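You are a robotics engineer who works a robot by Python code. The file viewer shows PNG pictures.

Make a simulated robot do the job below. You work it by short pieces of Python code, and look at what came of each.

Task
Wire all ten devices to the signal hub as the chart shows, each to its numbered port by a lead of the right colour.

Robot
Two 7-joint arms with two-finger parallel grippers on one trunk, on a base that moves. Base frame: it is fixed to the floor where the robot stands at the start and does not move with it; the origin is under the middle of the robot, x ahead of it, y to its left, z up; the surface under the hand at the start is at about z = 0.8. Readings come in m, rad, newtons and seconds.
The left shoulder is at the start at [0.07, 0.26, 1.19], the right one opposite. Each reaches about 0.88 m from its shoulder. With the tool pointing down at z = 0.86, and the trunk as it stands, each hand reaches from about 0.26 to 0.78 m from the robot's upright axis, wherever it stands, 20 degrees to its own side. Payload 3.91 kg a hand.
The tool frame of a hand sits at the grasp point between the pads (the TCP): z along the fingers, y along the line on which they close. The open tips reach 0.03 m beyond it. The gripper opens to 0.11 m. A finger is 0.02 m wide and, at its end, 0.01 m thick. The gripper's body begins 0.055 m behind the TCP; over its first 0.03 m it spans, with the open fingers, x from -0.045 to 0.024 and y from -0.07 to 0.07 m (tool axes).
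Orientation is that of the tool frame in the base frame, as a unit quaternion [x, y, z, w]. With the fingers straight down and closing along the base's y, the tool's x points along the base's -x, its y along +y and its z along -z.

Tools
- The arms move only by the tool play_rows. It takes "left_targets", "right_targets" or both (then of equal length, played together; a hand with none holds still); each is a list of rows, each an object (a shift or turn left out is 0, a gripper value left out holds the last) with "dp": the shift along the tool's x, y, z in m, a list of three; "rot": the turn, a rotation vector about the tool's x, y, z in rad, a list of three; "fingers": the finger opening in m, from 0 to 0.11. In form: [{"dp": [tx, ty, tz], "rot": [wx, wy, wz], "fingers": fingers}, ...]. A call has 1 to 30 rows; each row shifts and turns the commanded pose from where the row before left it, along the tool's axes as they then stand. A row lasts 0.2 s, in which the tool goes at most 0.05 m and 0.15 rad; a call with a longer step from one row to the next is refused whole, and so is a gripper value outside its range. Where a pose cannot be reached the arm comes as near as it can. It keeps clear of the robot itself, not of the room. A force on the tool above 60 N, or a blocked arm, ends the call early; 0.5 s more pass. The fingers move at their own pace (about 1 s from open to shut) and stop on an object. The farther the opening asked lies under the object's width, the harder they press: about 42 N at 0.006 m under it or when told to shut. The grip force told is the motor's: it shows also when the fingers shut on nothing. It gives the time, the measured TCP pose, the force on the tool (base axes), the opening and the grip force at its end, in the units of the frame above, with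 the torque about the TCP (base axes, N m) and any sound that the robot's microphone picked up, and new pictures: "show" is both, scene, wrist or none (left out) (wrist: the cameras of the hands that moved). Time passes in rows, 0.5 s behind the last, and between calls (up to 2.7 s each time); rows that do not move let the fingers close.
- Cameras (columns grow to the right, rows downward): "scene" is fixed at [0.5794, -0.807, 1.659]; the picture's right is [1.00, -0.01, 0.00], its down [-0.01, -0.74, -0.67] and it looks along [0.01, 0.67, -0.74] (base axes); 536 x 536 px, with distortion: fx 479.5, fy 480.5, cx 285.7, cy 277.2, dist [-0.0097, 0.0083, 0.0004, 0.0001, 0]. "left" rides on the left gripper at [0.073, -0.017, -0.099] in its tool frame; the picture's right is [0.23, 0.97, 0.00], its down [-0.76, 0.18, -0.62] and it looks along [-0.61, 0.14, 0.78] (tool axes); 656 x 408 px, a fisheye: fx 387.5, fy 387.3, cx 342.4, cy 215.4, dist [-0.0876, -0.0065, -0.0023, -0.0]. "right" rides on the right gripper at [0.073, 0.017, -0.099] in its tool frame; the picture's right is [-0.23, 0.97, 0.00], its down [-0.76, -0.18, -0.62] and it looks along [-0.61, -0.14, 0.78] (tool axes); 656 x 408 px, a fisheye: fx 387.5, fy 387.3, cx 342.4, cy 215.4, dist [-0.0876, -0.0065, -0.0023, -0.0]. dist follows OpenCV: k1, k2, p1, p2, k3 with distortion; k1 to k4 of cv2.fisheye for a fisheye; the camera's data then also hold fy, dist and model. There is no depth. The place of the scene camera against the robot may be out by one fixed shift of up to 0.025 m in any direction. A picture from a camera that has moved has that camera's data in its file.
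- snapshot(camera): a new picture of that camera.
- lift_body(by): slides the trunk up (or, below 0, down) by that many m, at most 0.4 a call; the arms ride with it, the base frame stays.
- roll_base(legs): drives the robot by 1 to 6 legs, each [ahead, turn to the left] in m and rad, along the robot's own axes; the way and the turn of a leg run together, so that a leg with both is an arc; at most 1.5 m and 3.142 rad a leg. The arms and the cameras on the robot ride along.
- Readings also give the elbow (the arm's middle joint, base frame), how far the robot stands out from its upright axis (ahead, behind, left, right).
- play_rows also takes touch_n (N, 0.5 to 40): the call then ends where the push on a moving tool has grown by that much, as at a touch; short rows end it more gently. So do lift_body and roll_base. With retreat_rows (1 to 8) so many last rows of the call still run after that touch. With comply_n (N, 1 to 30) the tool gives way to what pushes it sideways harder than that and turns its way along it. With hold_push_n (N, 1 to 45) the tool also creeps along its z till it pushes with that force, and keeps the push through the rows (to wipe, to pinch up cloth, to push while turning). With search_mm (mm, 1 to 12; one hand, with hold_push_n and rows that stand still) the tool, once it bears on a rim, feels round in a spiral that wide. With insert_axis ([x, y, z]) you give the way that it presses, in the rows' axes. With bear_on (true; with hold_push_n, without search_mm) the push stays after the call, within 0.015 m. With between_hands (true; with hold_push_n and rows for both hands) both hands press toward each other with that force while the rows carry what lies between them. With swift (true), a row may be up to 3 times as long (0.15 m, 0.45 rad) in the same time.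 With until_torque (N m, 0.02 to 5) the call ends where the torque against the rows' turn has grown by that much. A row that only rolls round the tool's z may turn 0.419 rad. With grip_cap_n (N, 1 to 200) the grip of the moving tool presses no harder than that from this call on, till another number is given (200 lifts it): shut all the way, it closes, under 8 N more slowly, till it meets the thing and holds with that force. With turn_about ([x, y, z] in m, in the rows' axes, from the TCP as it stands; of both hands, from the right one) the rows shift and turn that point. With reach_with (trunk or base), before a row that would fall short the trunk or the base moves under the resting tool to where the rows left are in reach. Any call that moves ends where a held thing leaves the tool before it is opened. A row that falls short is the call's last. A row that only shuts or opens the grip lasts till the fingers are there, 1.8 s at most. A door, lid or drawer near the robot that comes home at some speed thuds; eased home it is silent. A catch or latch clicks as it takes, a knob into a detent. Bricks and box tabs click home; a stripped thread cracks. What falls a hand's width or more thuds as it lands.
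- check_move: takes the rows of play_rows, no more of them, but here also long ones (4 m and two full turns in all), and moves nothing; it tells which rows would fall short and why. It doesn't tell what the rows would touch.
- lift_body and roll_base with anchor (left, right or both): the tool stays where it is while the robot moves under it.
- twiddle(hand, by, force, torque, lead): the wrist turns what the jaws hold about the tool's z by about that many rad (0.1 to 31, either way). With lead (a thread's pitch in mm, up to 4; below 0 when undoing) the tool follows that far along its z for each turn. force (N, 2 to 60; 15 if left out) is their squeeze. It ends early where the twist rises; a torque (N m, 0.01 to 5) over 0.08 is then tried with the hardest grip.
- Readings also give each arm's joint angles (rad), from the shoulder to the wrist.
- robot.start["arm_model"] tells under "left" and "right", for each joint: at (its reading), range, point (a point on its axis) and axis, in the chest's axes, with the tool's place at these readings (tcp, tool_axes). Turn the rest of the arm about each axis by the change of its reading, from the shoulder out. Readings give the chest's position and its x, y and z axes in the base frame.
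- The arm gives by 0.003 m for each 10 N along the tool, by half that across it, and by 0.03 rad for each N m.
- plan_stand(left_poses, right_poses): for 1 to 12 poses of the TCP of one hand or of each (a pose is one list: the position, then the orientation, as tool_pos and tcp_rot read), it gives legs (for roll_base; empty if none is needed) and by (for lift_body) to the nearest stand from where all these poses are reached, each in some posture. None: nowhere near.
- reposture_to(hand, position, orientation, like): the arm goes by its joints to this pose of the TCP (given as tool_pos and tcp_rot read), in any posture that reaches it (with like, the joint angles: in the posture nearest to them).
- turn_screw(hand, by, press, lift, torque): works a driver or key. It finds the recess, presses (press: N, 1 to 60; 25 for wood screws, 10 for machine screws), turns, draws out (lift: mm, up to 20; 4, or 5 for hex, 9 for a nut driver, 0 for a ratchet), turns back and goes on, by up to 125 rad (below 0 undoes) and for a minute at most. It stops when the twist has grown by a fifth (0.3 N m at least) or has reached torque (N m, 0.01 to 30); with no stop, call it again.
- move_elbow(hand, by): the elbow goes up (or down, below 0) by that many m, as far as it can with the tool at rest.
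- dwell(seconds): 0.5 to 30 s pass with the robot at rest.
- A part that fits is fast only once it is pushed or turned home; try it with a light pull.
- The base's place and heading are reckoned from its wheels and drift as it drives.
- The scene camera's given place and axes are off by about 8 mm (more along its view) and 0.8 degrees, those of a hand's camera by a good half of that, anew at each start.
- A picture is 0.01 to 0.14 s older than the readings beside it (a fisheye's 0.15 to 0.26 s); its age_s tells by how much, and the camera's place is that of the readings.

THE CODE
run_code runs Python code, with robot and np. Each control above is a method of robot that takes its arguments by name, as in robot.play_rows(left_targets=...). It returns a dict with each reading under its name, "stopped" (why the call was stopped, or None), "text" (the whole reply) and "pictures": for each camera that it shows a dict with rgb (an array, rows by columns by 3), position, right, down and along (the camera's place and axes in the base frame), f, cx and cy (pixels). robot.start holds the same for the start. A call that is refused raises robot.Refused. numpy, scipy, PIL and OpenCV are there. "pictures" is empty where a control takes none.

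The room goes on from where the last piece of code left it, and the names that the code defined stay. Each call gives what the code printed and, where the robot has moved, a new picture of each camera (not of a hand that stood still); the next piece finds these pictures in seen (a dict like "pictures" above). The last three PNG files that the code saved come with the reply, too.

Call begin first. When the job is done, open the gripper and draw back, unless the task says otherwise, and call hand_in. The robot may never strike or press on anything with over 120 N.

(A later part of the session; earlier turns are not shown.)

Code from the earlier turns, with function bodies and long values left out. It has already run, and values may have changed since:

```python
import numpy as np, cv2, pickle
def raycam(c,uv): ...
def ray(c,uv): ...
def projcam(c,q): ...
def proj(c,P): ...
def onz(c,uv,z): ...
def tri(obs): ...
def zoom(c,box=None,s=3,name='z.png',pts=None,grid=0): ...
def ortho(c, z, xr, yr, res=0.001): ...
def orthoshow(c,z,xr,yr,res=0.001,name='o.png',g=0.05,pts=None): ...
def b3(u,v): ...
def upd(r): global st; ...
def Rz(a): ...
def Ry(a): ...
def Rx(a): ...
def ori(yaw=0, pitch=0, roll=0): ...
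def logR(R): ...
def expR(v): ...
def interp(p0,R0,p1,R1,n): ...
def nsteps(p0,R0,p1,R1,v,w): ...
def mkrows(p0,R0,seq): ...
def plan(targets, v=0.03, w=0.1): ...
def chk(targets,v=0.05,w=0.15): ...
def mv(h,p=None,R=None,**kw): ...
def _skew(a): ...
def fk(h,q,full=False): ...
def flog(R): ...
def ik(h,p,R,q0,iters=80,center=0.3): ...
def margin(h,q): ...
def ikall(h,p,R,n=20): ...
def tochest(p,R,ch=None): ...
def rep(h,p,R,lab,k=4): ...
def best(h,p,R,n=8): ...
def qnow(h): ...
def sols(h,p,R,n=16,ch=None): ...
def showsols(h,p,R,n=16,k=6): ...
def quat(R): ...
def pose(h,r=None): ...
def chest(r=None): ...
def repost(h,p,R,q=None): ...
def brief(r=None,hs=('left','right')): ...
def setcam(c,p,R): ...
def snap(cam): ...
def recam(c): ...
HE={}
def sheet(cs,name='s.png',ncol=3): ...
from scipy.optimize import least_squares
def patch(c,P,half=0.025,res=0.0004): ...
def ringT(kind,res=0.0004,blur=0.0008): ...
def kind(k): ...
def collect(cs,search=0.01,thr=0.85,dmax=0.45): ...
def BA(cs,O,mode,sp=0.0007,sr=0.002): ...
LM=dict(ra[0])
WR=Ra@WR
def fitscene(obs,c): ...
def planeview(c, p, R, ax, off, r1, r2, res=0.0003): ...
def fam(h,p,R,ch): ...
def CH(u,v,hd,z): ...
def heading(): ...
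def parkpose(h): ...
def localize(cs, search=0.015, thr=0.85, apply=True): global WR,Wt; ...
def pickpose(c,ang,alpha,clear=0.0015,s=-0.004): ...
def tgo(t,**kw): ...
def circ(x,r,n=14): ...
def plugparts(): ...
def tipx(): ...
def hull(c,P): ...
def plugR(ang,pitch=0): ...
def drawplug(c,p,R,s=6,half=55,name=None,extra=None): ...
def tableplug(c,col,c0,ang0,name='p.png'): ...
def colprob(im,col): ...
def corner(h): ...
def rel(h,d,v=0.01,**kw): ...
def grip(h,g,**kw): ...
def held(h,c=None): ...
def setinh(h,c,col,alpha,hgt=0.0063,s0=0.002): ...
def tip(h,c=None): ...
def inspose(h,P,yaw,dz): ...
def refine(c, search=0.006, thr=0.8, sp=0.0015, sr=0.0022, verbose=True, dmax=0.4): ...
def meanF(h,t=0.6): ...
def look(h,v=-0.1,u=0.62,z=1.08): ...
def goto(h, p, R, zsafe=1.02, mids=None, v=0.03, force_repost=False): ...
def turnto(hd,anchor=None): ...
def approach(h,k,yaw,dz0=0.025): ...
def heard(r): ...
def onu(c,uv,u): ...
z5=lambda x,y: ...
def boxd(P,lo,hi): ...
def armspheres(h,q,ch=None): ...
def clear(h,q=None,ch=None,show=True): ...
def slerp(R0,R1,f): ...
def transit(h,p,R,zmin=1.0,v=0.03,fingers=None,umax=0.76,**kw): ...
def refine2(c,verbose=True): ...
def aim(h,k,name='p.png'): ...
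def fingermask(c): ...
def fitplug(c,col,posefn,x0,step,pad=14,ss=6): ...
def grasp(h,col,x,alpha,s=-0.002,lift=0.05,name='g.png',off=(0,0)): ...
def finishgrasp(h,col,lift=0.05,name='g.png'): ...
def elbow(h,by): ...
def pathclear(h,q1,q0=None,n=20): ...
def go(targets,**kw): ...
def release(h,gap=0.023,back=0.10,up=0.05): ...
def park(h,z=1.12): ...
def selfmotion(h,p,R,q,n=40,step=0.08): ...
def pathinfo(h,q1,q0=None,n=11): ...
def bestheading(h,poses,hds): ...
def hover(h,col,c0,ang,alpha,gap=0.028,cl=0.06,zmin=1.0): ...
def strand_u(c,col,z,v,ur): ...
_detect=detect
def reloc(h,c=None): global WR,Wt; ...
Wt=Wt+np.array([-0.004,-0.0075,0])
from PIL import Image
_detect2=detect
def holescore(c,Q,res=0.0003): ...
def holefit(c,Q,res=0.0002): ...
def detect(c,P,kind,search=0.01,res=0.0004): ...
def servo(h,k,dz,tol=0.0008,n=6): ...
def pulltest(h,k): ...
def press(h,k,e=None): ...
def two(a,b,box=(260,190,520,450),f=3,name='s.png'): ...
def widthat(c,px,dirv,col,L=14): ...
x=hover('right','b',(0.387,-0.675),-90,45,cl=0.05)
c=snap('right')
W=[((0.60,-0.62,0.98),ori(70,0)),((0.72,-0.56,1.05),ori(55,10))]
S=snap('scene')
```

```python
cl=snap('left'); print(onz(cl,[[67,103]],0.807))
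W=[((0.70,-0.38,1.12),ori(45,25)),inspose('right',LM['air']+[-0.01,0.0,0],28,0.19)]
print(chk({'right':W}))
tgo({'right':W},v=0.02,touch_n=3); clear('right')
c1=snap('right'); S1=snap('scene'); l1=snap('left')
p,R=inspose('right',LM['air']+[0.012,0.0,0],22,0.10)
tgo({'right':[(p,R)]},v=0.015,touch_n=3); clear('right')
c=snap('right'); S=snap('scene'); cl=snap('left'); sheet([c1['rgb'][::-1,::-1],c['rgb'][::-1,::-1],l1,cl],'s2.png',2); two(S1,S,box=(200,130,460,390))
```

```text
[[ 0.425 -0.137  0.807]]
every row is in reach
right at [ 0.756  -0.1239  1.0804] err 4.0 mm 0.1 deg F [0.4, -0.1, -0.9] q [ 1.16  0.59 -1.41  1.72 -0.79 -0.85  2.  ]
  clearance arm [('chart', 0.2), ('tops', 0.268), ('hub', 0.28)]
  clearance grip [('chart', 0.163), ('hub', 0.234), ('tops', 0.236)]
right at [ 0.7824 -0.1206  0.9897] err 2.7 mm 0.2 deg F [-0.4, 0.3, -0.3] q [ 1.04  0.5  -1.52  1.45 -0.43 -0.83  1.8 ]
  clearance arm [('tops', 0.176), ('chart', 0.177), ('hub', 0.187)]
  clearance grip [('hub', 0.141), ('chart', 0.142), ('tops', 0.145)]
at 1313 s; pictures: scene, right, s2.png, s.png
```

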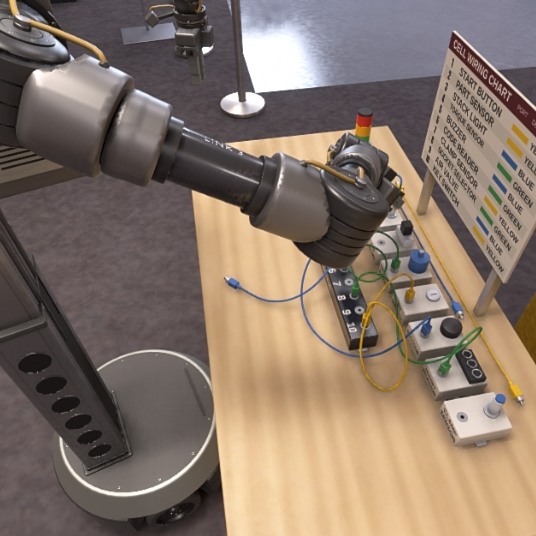

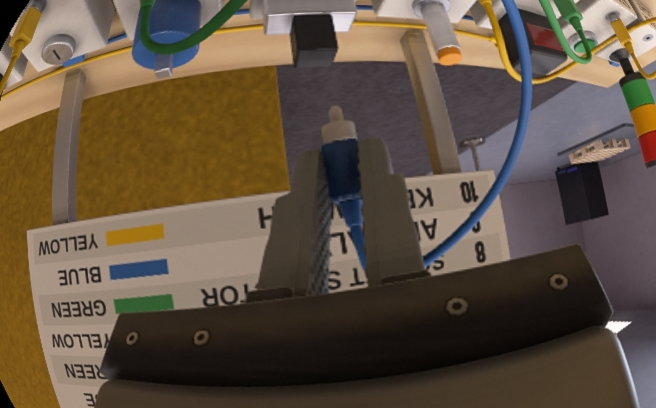

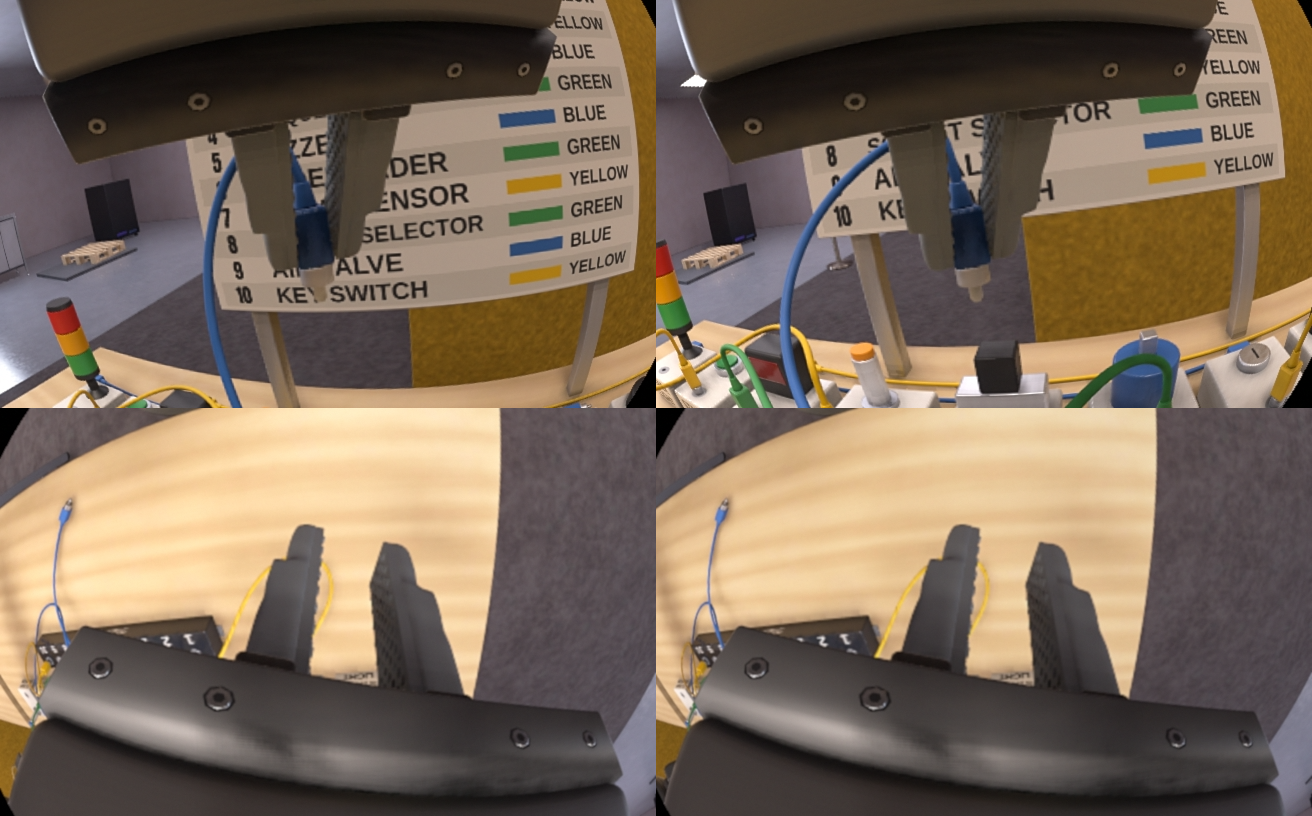

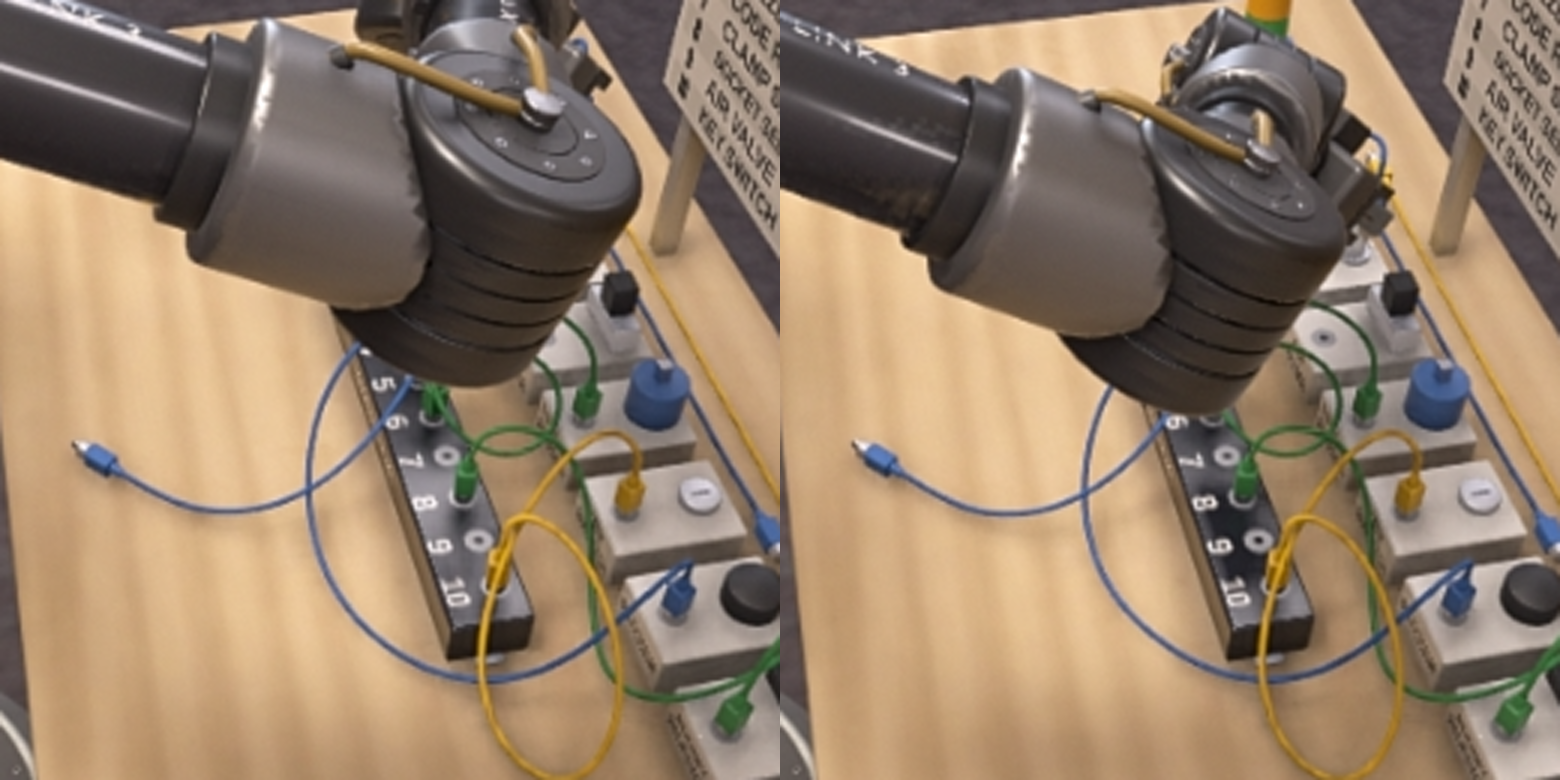

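```python
p,R=inspose('right',LM['air']+[0.008,0.0,0],15,0.038)
tgo({'right':[(p,R)]},v=0.008,touch_n=3); clear('right')
c=reloc('right'); zoom(c['rgb'][::-1,::-1],None,2,'r.png')
```

```text
right at [ 0.7749 -0.1197  0.9252] err 1.6 mm 0.3 deg F [-0.2, 0.4, 0.0] q [ 0.96  0.41 -1.58  1.29 -0.26 -0.86  1.79]
  clearance arm [('hub', 0.123), ('tops', 0.133), ('devs', 0.136)]
  clearance grip [('hub', 0.077), ('tops', 0.108), ('devs', 0.11)]
reloc: too few rings 0
at 1316 s; pictures: scene, right, r.png
```

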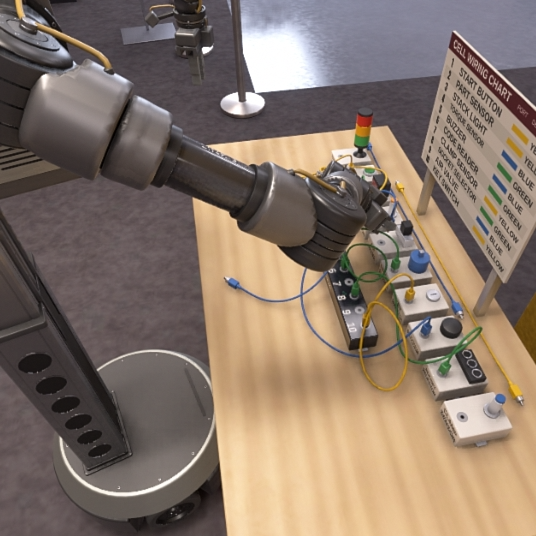

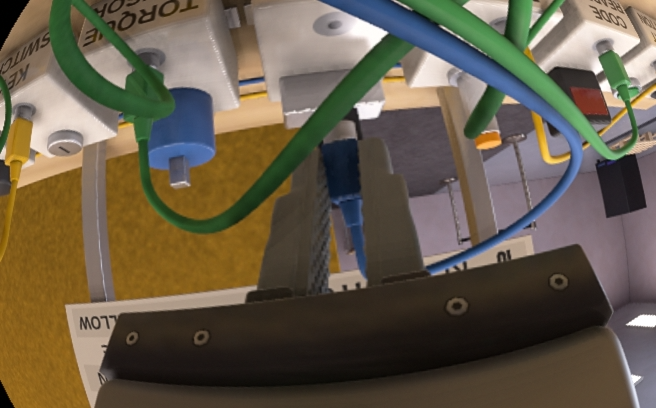

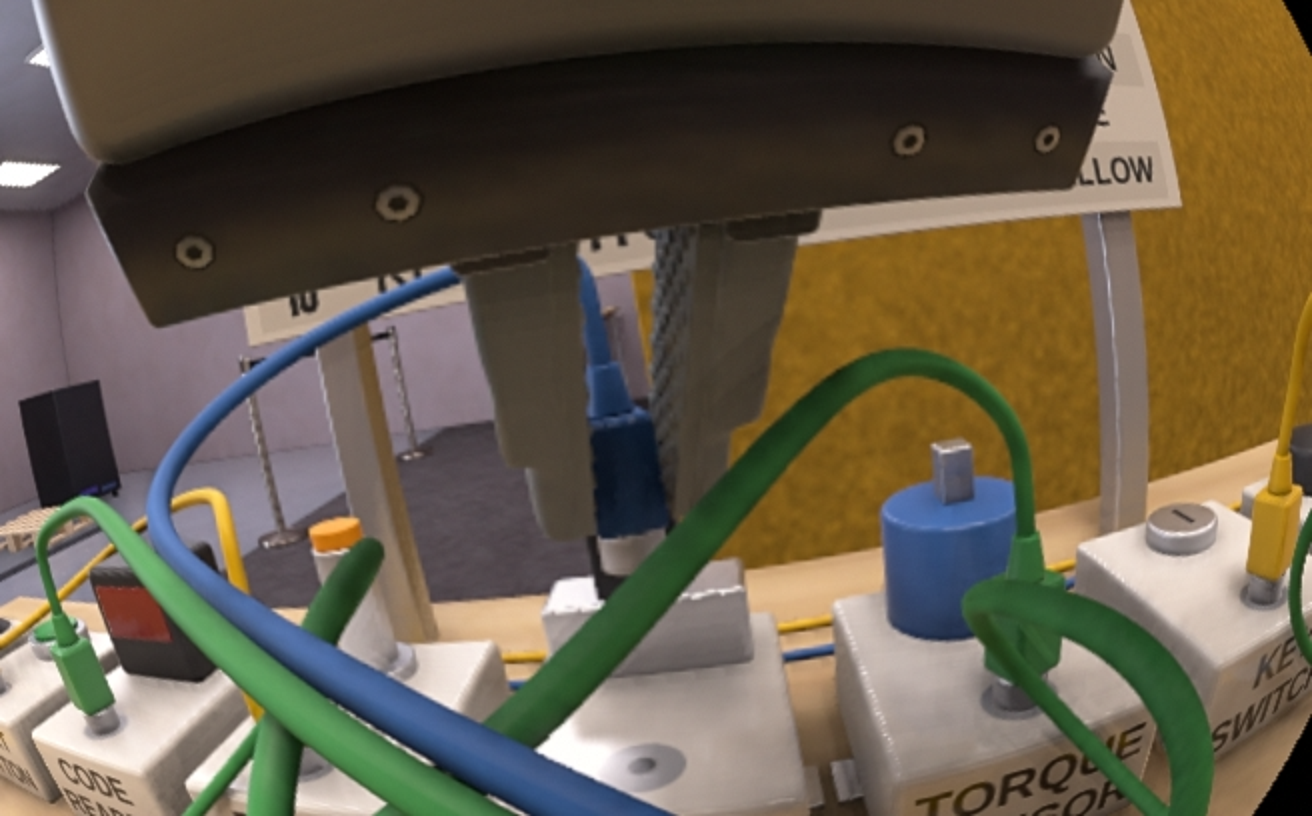

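```python
c=snap('right')
print(_detect(c,LM['air'],kind('air'),0.012),_detect2(c,LM['air'],kind('air'),0.012),holefit(c,LM['air']))
from PIL import ImageDraw
def marks(c,keys,half=30,s=7,name='m.png'):
    ims=[]
    for k in keys:
        u,v=proj(c,LM[k])[0]; M=np.array([[s,0,-(u-half)*s+ (s-1)/2*0],[0,s,-(v-half)*s]],float)
        im=Image.fromarray(cv2.warpAffine(c['rgb'],M,(2*half*s,2*half*s),flags=cv2.INTER_CUBIC)); d=ImageDraw.Draw(im)
        a=np.linspace(0,2*np.pi,60)
        for r in (0.0098,0.003):
            P=proj(c,LM[k]+r*np.c_[np.cos(a),np.sin(a),0*a]); d.line([tuple(x) for x in (P-[u-half,v-half])*s],fill=(255,0,0))
        ims.append(np.array(im))
    sheet(ims,name,len(ims) if len(ims)<4 else 3)
marks(c,['air','torque','key','code'])
```

```text
(array([319.5915,  29.3473]), 0.4726882874965668, array([ 0.7879, -0.1154,  0.8406])) (array([319.5915,  29.3473]), 0.4726882874965668, array([ 0.7879, -0.1154,  0.8406])) (0.6492807865142822, array([ 0.7856, -0.1104,  0.8406]))
at 1316 s; pictures: m.png
```

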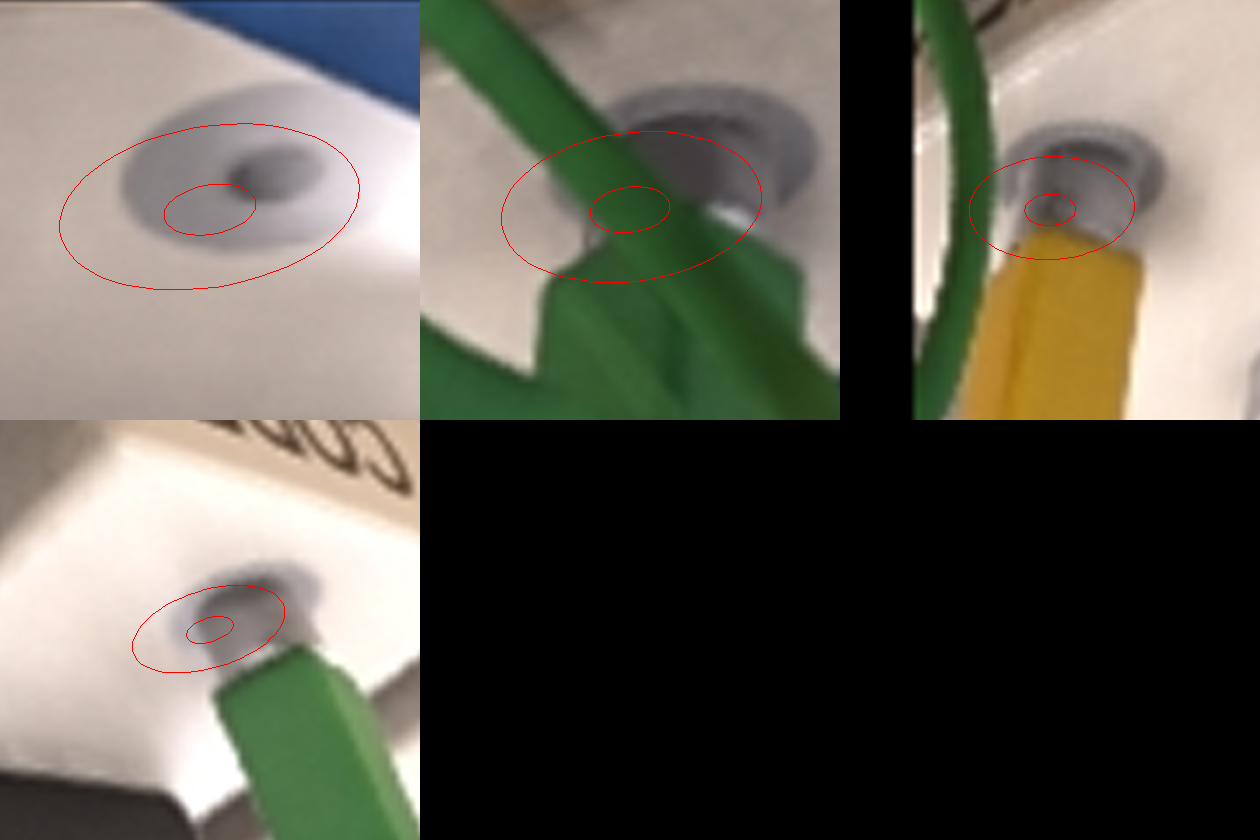

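```python
def relocm(h,c,offs,sig=0.5):
    global WR,Wt
    hp,hR=HE[h]; L=np.array([LM[k] for k in offs]); U=proj(c,L)+np.array(list(offs.values())); b=chest()[0]
    def f(x):
        Rr=Rz(x[8]); p=Rr@(c['tp']+x[:3]-b)+b+[x[6],x[7],0]; R=Rr@expR(x[3:6])@c['tR']
        return np.r_[((projcam(c,(L-(p+R@hp))@(R@hR))-U)/sig).ravel(),x[:3]/0.001,x[3:6]/0.0025,x[6:8]/0.004,x[8]/0.6]
    s=least_squares(f,np.zeros(9),loss='soft_l1',x_scale=np.r_[[0.001]*8,0.1]); x=s.x
    Rr=Rz(x[8]); t=b+[x[6],x[7],0]-Rr@b; old=c['tp'].copy()
    WR=Rr@WR; Wt=Rr@Wt+t; c['tp']=Rr@c['tp']+t; c['tR']=Rr@c['tR']; recam(c)
    print('hand shift',np.round((c['tp']-old)*1e3,1),'yaw %.2f px %.2f'%(x[8],s.fun[:-9].std()*sig),'arm',np.round(x[:6]*1e3,1))
relocm('right',c,{'air':(8.9,-5.7),'torque':(8,-6.3),'key':(4.5,-4.9),'code':(5.1,-3.1)})
p,R=inspose('right',LM['air'],15,0.012)
tgo({'right':[(p,R)]},v=0.006,touch_n=3); upd(robot.dwell(seconds=0.5))
c=snap('right'); marks(c,['air','torque','key','code']); zoom(c['rgb'][::-1,::-1],None,2,'r.png'); e,c=aim('right','air')
```

```text
hand shift [ 1.5 -4.3  0. ] yaw -0.46 px 0.21 arm [ 0.1  0.1  1.7 -0.1 -0.1 -0.7]
right at [ 0.7678 -0.1185  0.8999] err 0.4 mm 0.3 deg F [0.3, -0.8, -0.2] q [ 0.94  0.38 -1.64  1.23 -0.2  -0.84  1.79]
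no rings
NO RINGS
  socket-tip [  1.    0.5 -11.7] rings None corr [0. 0. 0.] px -1.00 tilt 0.3
at 1318 s; pictures: scene, right, m.png, r.png, p.png
```

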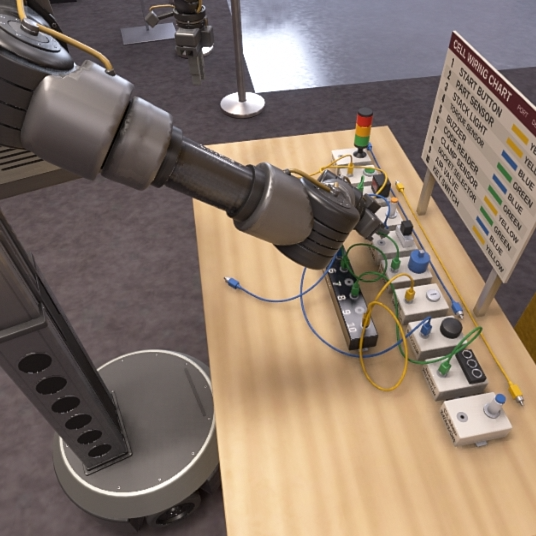

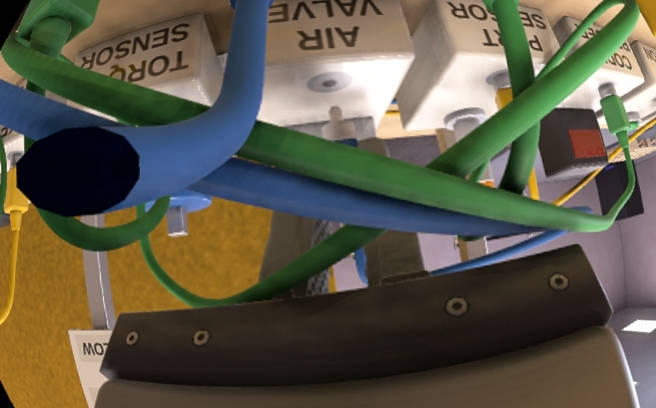

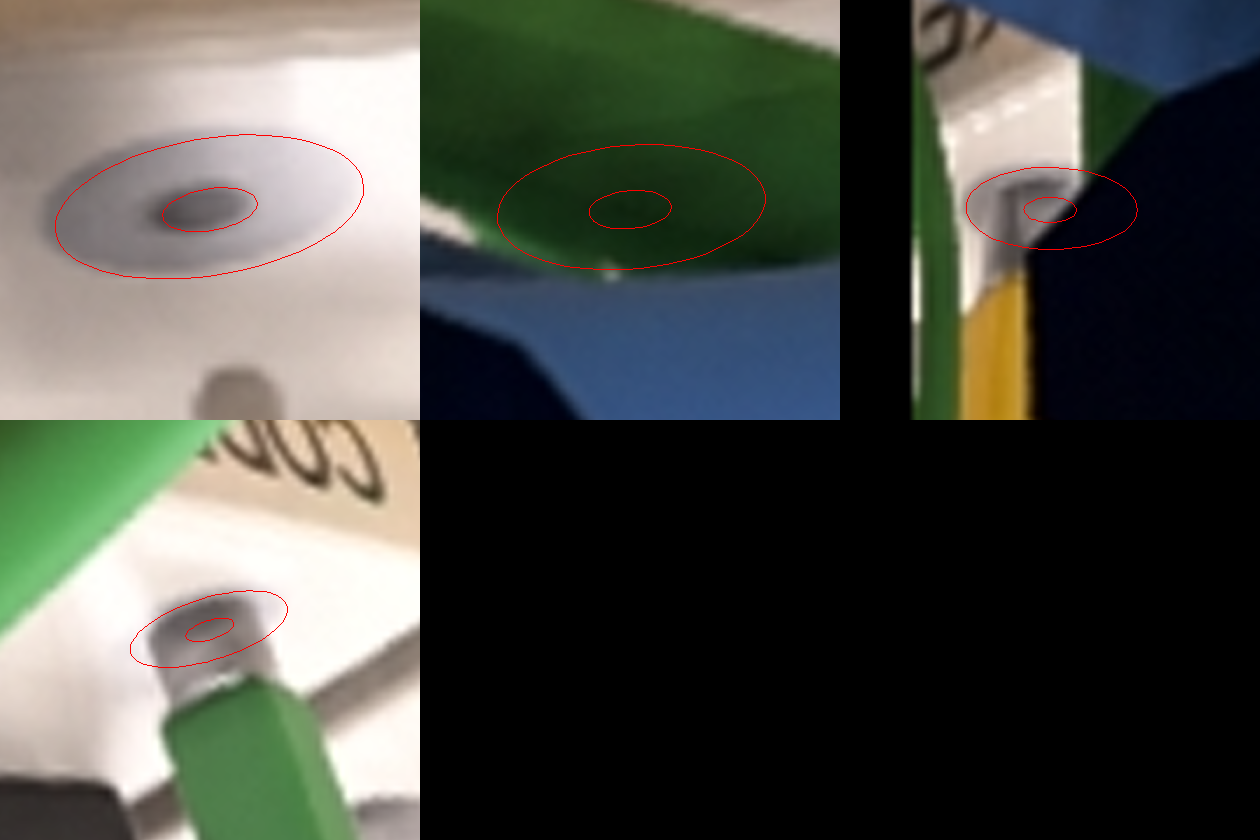

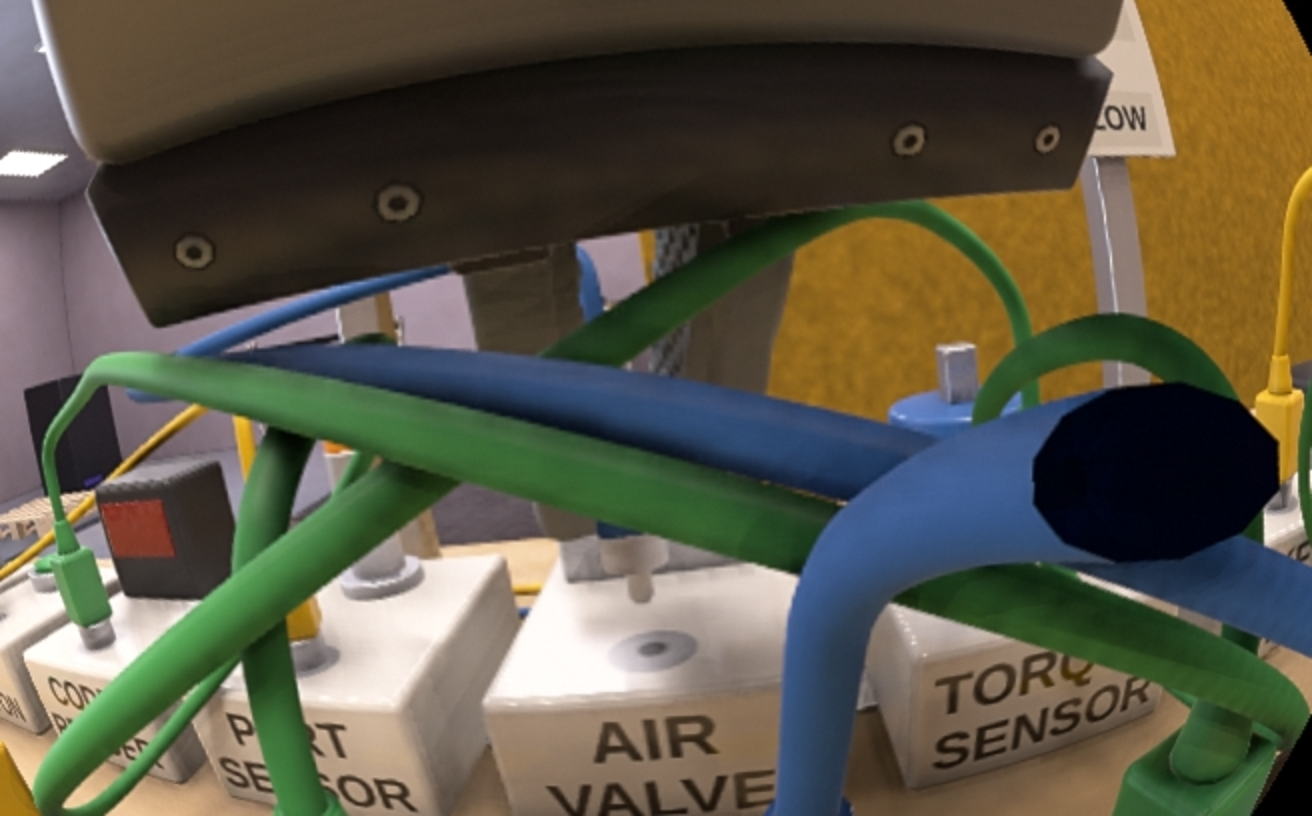

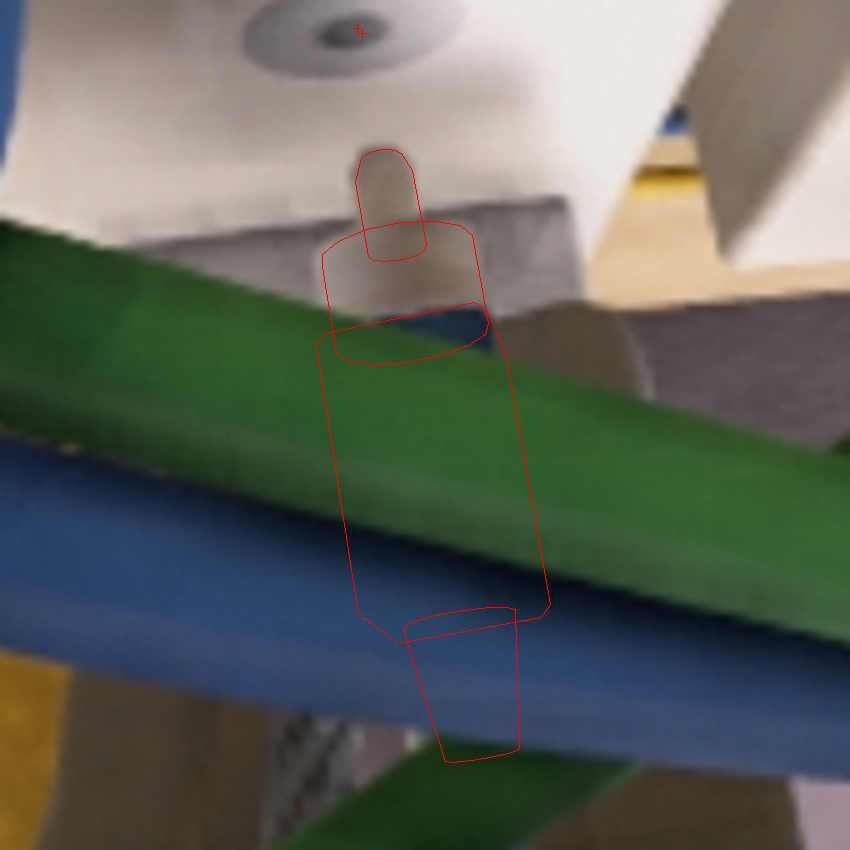

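```python
Wt=Wt+np.array([-0.0002,0.0007,0])
rel('right',[0.0010,-0.0002,-0.0065],v=0.004,touch_n=3); upd(robot.dwell(seconds=0.5))
c=snap('right'); marks(c,['air'],s=12); e,c=aim('right','air'); brief(hs=('right',))
```

```text
no rings
NO RINGS
  socket-tip [ 0.7 -1.2 -5.5] rings None corr [0. 0. 0.] px -1.00 tilt 0.3
right p [ 0.768  -0.1169  0.8936] F [0.8 1.1 0.7] T [0.01, 0.01, -0.02] gap 0.0138 42.3 q [ 0.94  0.36 -1.65  1.2  -0.19 -0.82  1.78]
at 1319 s; pictures: scene, right, m.png, p.png
```

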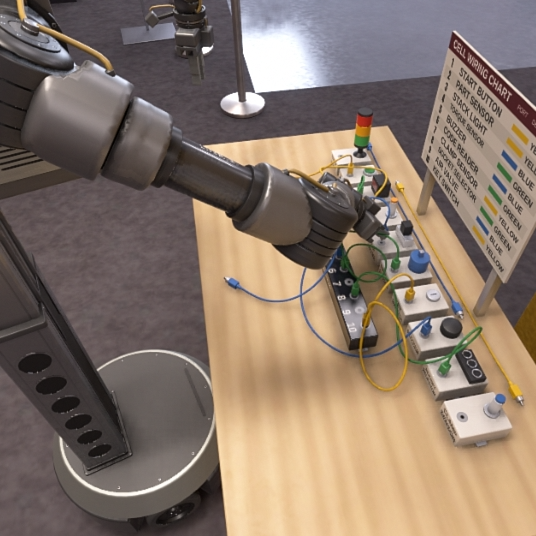

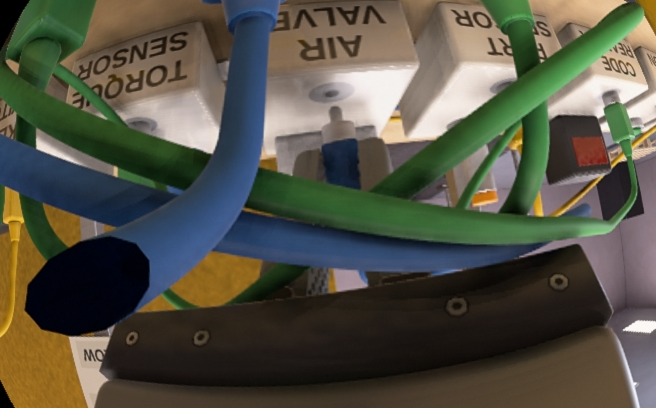

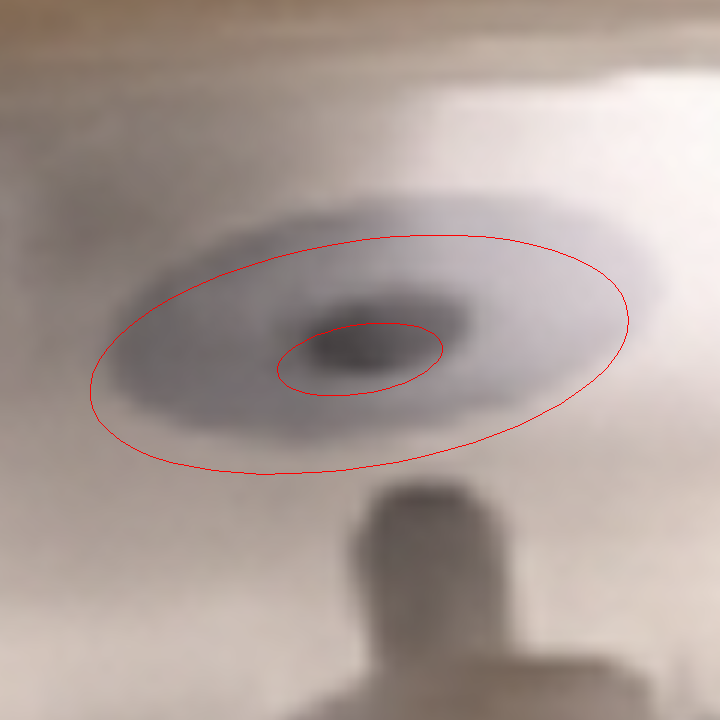

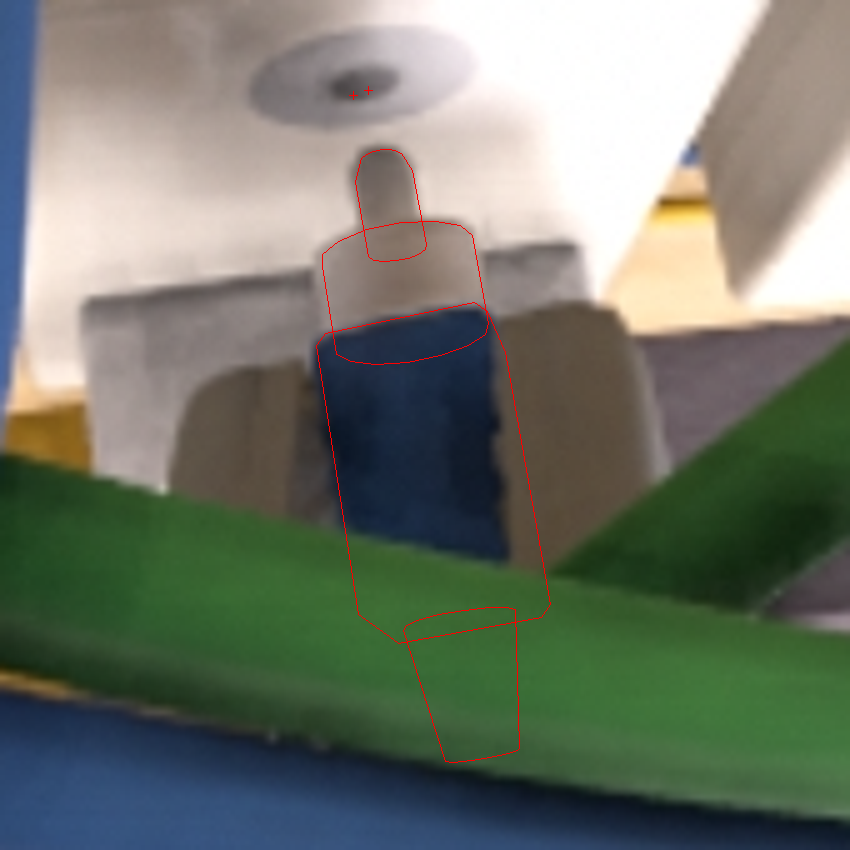

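```python
press('right','air',np.array([-0.0005,-0.0005,0])); release('right')
```

```text
joint margin 0.77
no rings
NO RINGS
  socket-tip [ 0.2 -0.7  2.8] rings None corr [0. 0. 0.] px -1.00 tilt 0.5
touch F [ 1.3  2.5 -0.1] []
no rings
NO RINGS
  socket-tip [ 1.  -0.7  8.7] rings None corr [0. 0. 0.] px -1.00 tilt 0.6
push F [ 0.8  1.  11. ] ['heard: snap'] None
pull F [ 0.5  0.8 -5.6] rise -0.7 mm []
no rings
NO RINGS
  socket-tip [ 0.  -0.8  9.7] rings None corr [0. 0. 0.] px -1.00 tilt 0.5
right p [ 0.769  -0.1175  0.8782] F [ 0.2 -1.2  1. ] T [0.04, 0.06, 0.01] gap 0.0225 0.2 q [ 0.91  0.34 -1.63  1.14 -0.18 -0.78  1.76]
right p [ 0.7174 -0.1311  1.0028] F [ 0.5  0.1 -0.5] T [-0.03, 0.0, 0.02] gap 0.0225 0.2 q [ 0.89  0.4  -1.04  1.53 -1.24 -1.02  2.19]
  clearance arm [('chart', 0.206), ('hub', 0.217), ('tops', 0.228)]
  clearance grip [('chart', 0.196), ('hub', 0.196), ('tops', 0.202)]
at 1342 s; pictures: scene, right, p.png, s.png
```

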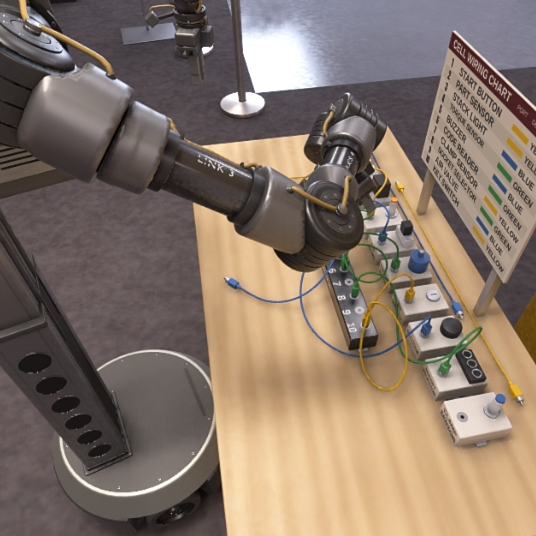

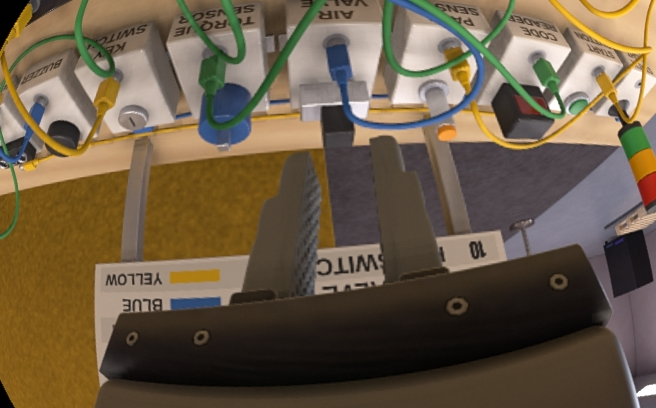

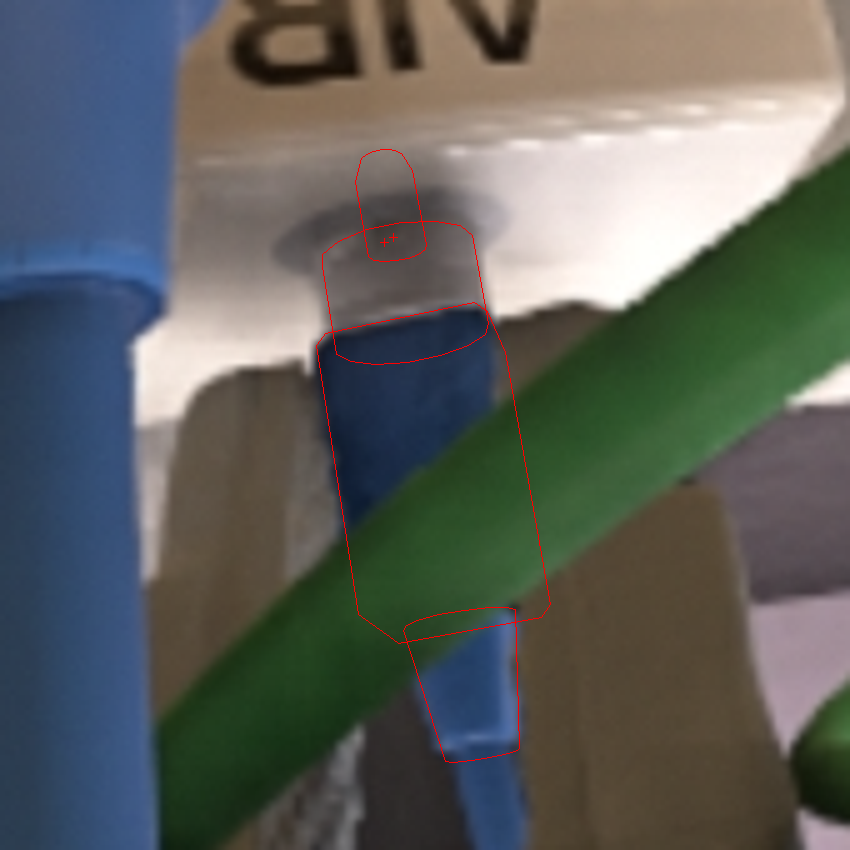

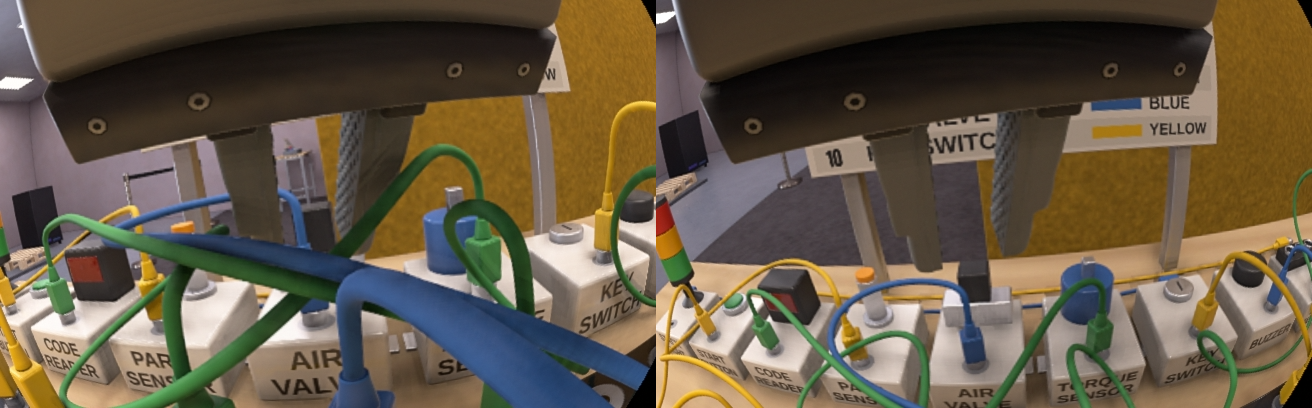

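```python
park('right'); turnto(-22); c=reloc('left'); turnto(-42)
S=snap('scene'); orthoshow(S,0.807,(0.3,1.05),(-0.8,0.5),0.0008,'o.png')
bestheading('left',[pickpose((0.425,-0.137),138,45),pickpose((0.425,-0.137),138,45,0.06),inspose('left',LM[9],-8,0),inspose('left',LM[9],-30,0.12)],(-30,-40,-50,-60))
```

```text
park path clearance [0.2065 0.1955] zmin 1.00
right p [ 0.575  -0.3128  1.1207] F [0.9 0.4 0.1] T [-0.02, 0.01, 0.05] gap 0.0225 0.1 q [ 1.9   0.75 -2.19  2.2  -1.12 -0.03  2.34]
heading -21.2 chest [ 0.0908 -0.1359  1.414 ] None
reloc: too few rings 2
heading -41.3 chest [ 0.0904 -0.1362  1.414 ] None
-30 [('0.25', 'j2=0.00'), ('0.28', 'j2=0.09'), ('0.67', 'j2=0.33'), ('0.69', 'j2=0.54')]
-40 [('0.33', 'j2=0.26'), ('0.31', 'j2=0.34'), ('0.59', 'j2=0.52'), ('0.54', 'j2=0.73')]
-50 [('0.37', 'j2=0.49'), ('0.26', 'j2=0.59'), ('0.53', 'j2=0.70'), ('0.41', 'j2=0.94')]
-60 [('0.35', 'j2=0.71'), ('0.23', 'j2=0.81'), ('0.49', 'j2=0.87'), ('0.30', 'j2=1.15')]
at 1349 s; pictures: scene, right, left, o.png
```

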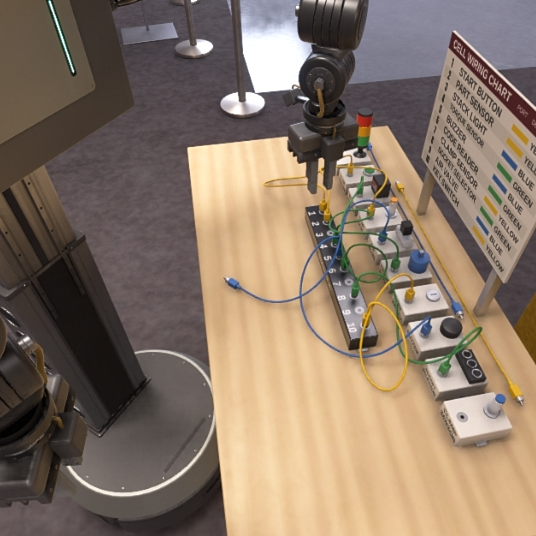

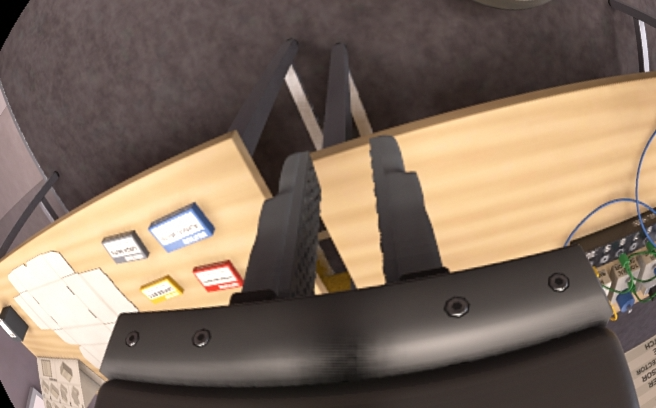

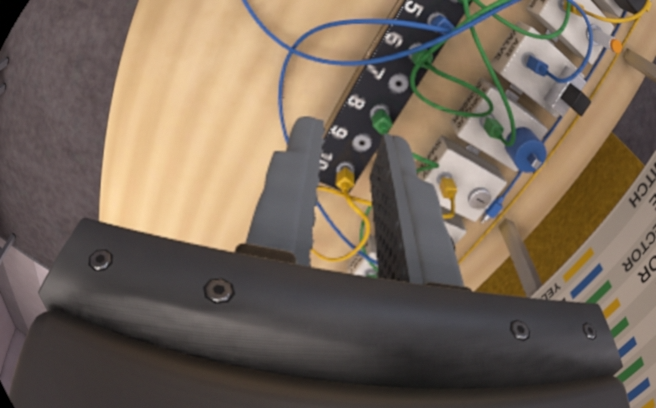

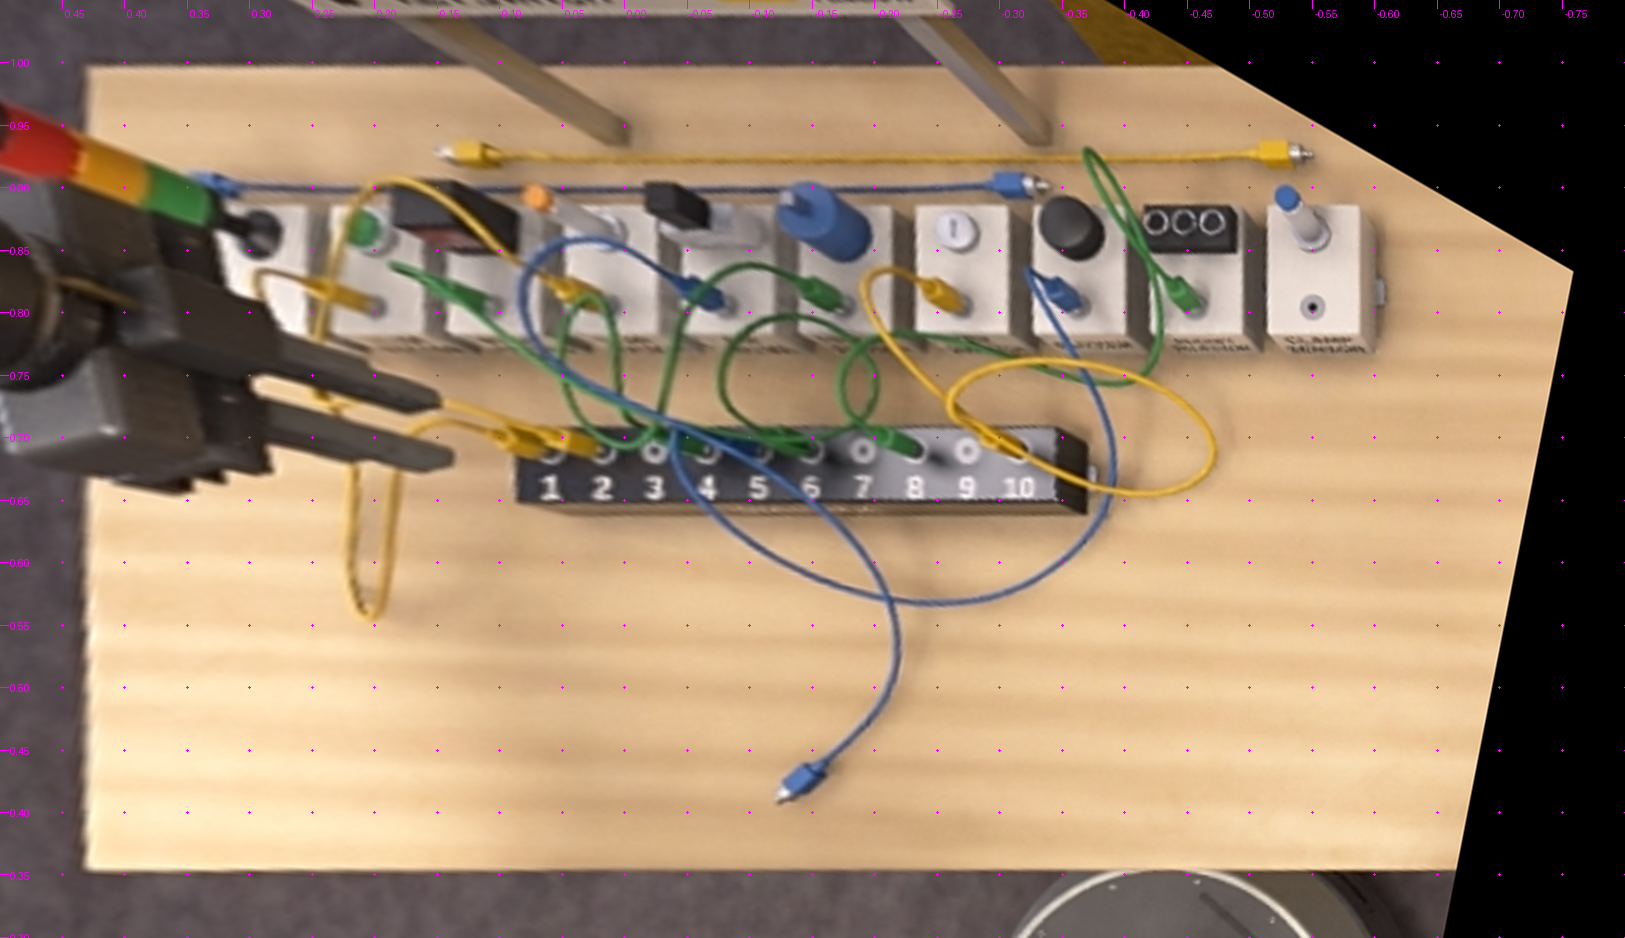

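```python
for a in (45,40):
    m,q=fam('left',*pickpose((0.427,-0.143),128,a),chest()); print(a,m,q); clear('left',q)
x=hover('left','b',(0.427,-0.143),128,45,cl=0.06)
c=snap('left'); zoom(c,None,2,'l.png')
```

```text
45 0.29580190944524243 [ 1.0526  0.1846 -2.2458  1.236  -1.1703  0.3733  2.4706]
  clearance arm [('table', 0.068), ('hub', 0.111), ('devs', 0.217)]
  clearance grip [('table', 0.039), ('hub', 0.108), ('devs', 0.232)]
40 0.32842789955018437 [ 1.06    0.2466 -2.2001  1.3618 -1.1377  0.2342  2.5376]
  clearance arm [('table', 0.076), ('hub', 0.126), ('devs', 0.23)]
  clearance grip [('table', 0.046), ('hub', 0.117), ('devs', 0.239)]
margin 0.30 [ 1.0526  0.1846 -2.2458  1.236  -1.1703  0.3733  2.4706]
  clearance arm [('table', 0.068), ('hub', 0.111), ('devs', 0.217)]
  clearance grip [('table', 0.039), ('hub', 0.108), ('devs', 0.232)]
left at [ 0.437  -0.1562  0.885 ] err 4.0 mm 0.3 deg F [0.7, 0.3, 0.6] q [ 1.17  0.26 -2.22  1.5  -1.18  0.36  2.61]
  clearance arm [('table', 0.123), ('hub', 0.155), ('chart', 0.227)]
  clearance grip [('table', 0.094), ('hub', 0.138), ('devs', 0.25)]
plug [  0.427   -0.1404 131.282 ] cover 0.93
at 1356 s; pictures: scene, left, p.png, l.png
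```

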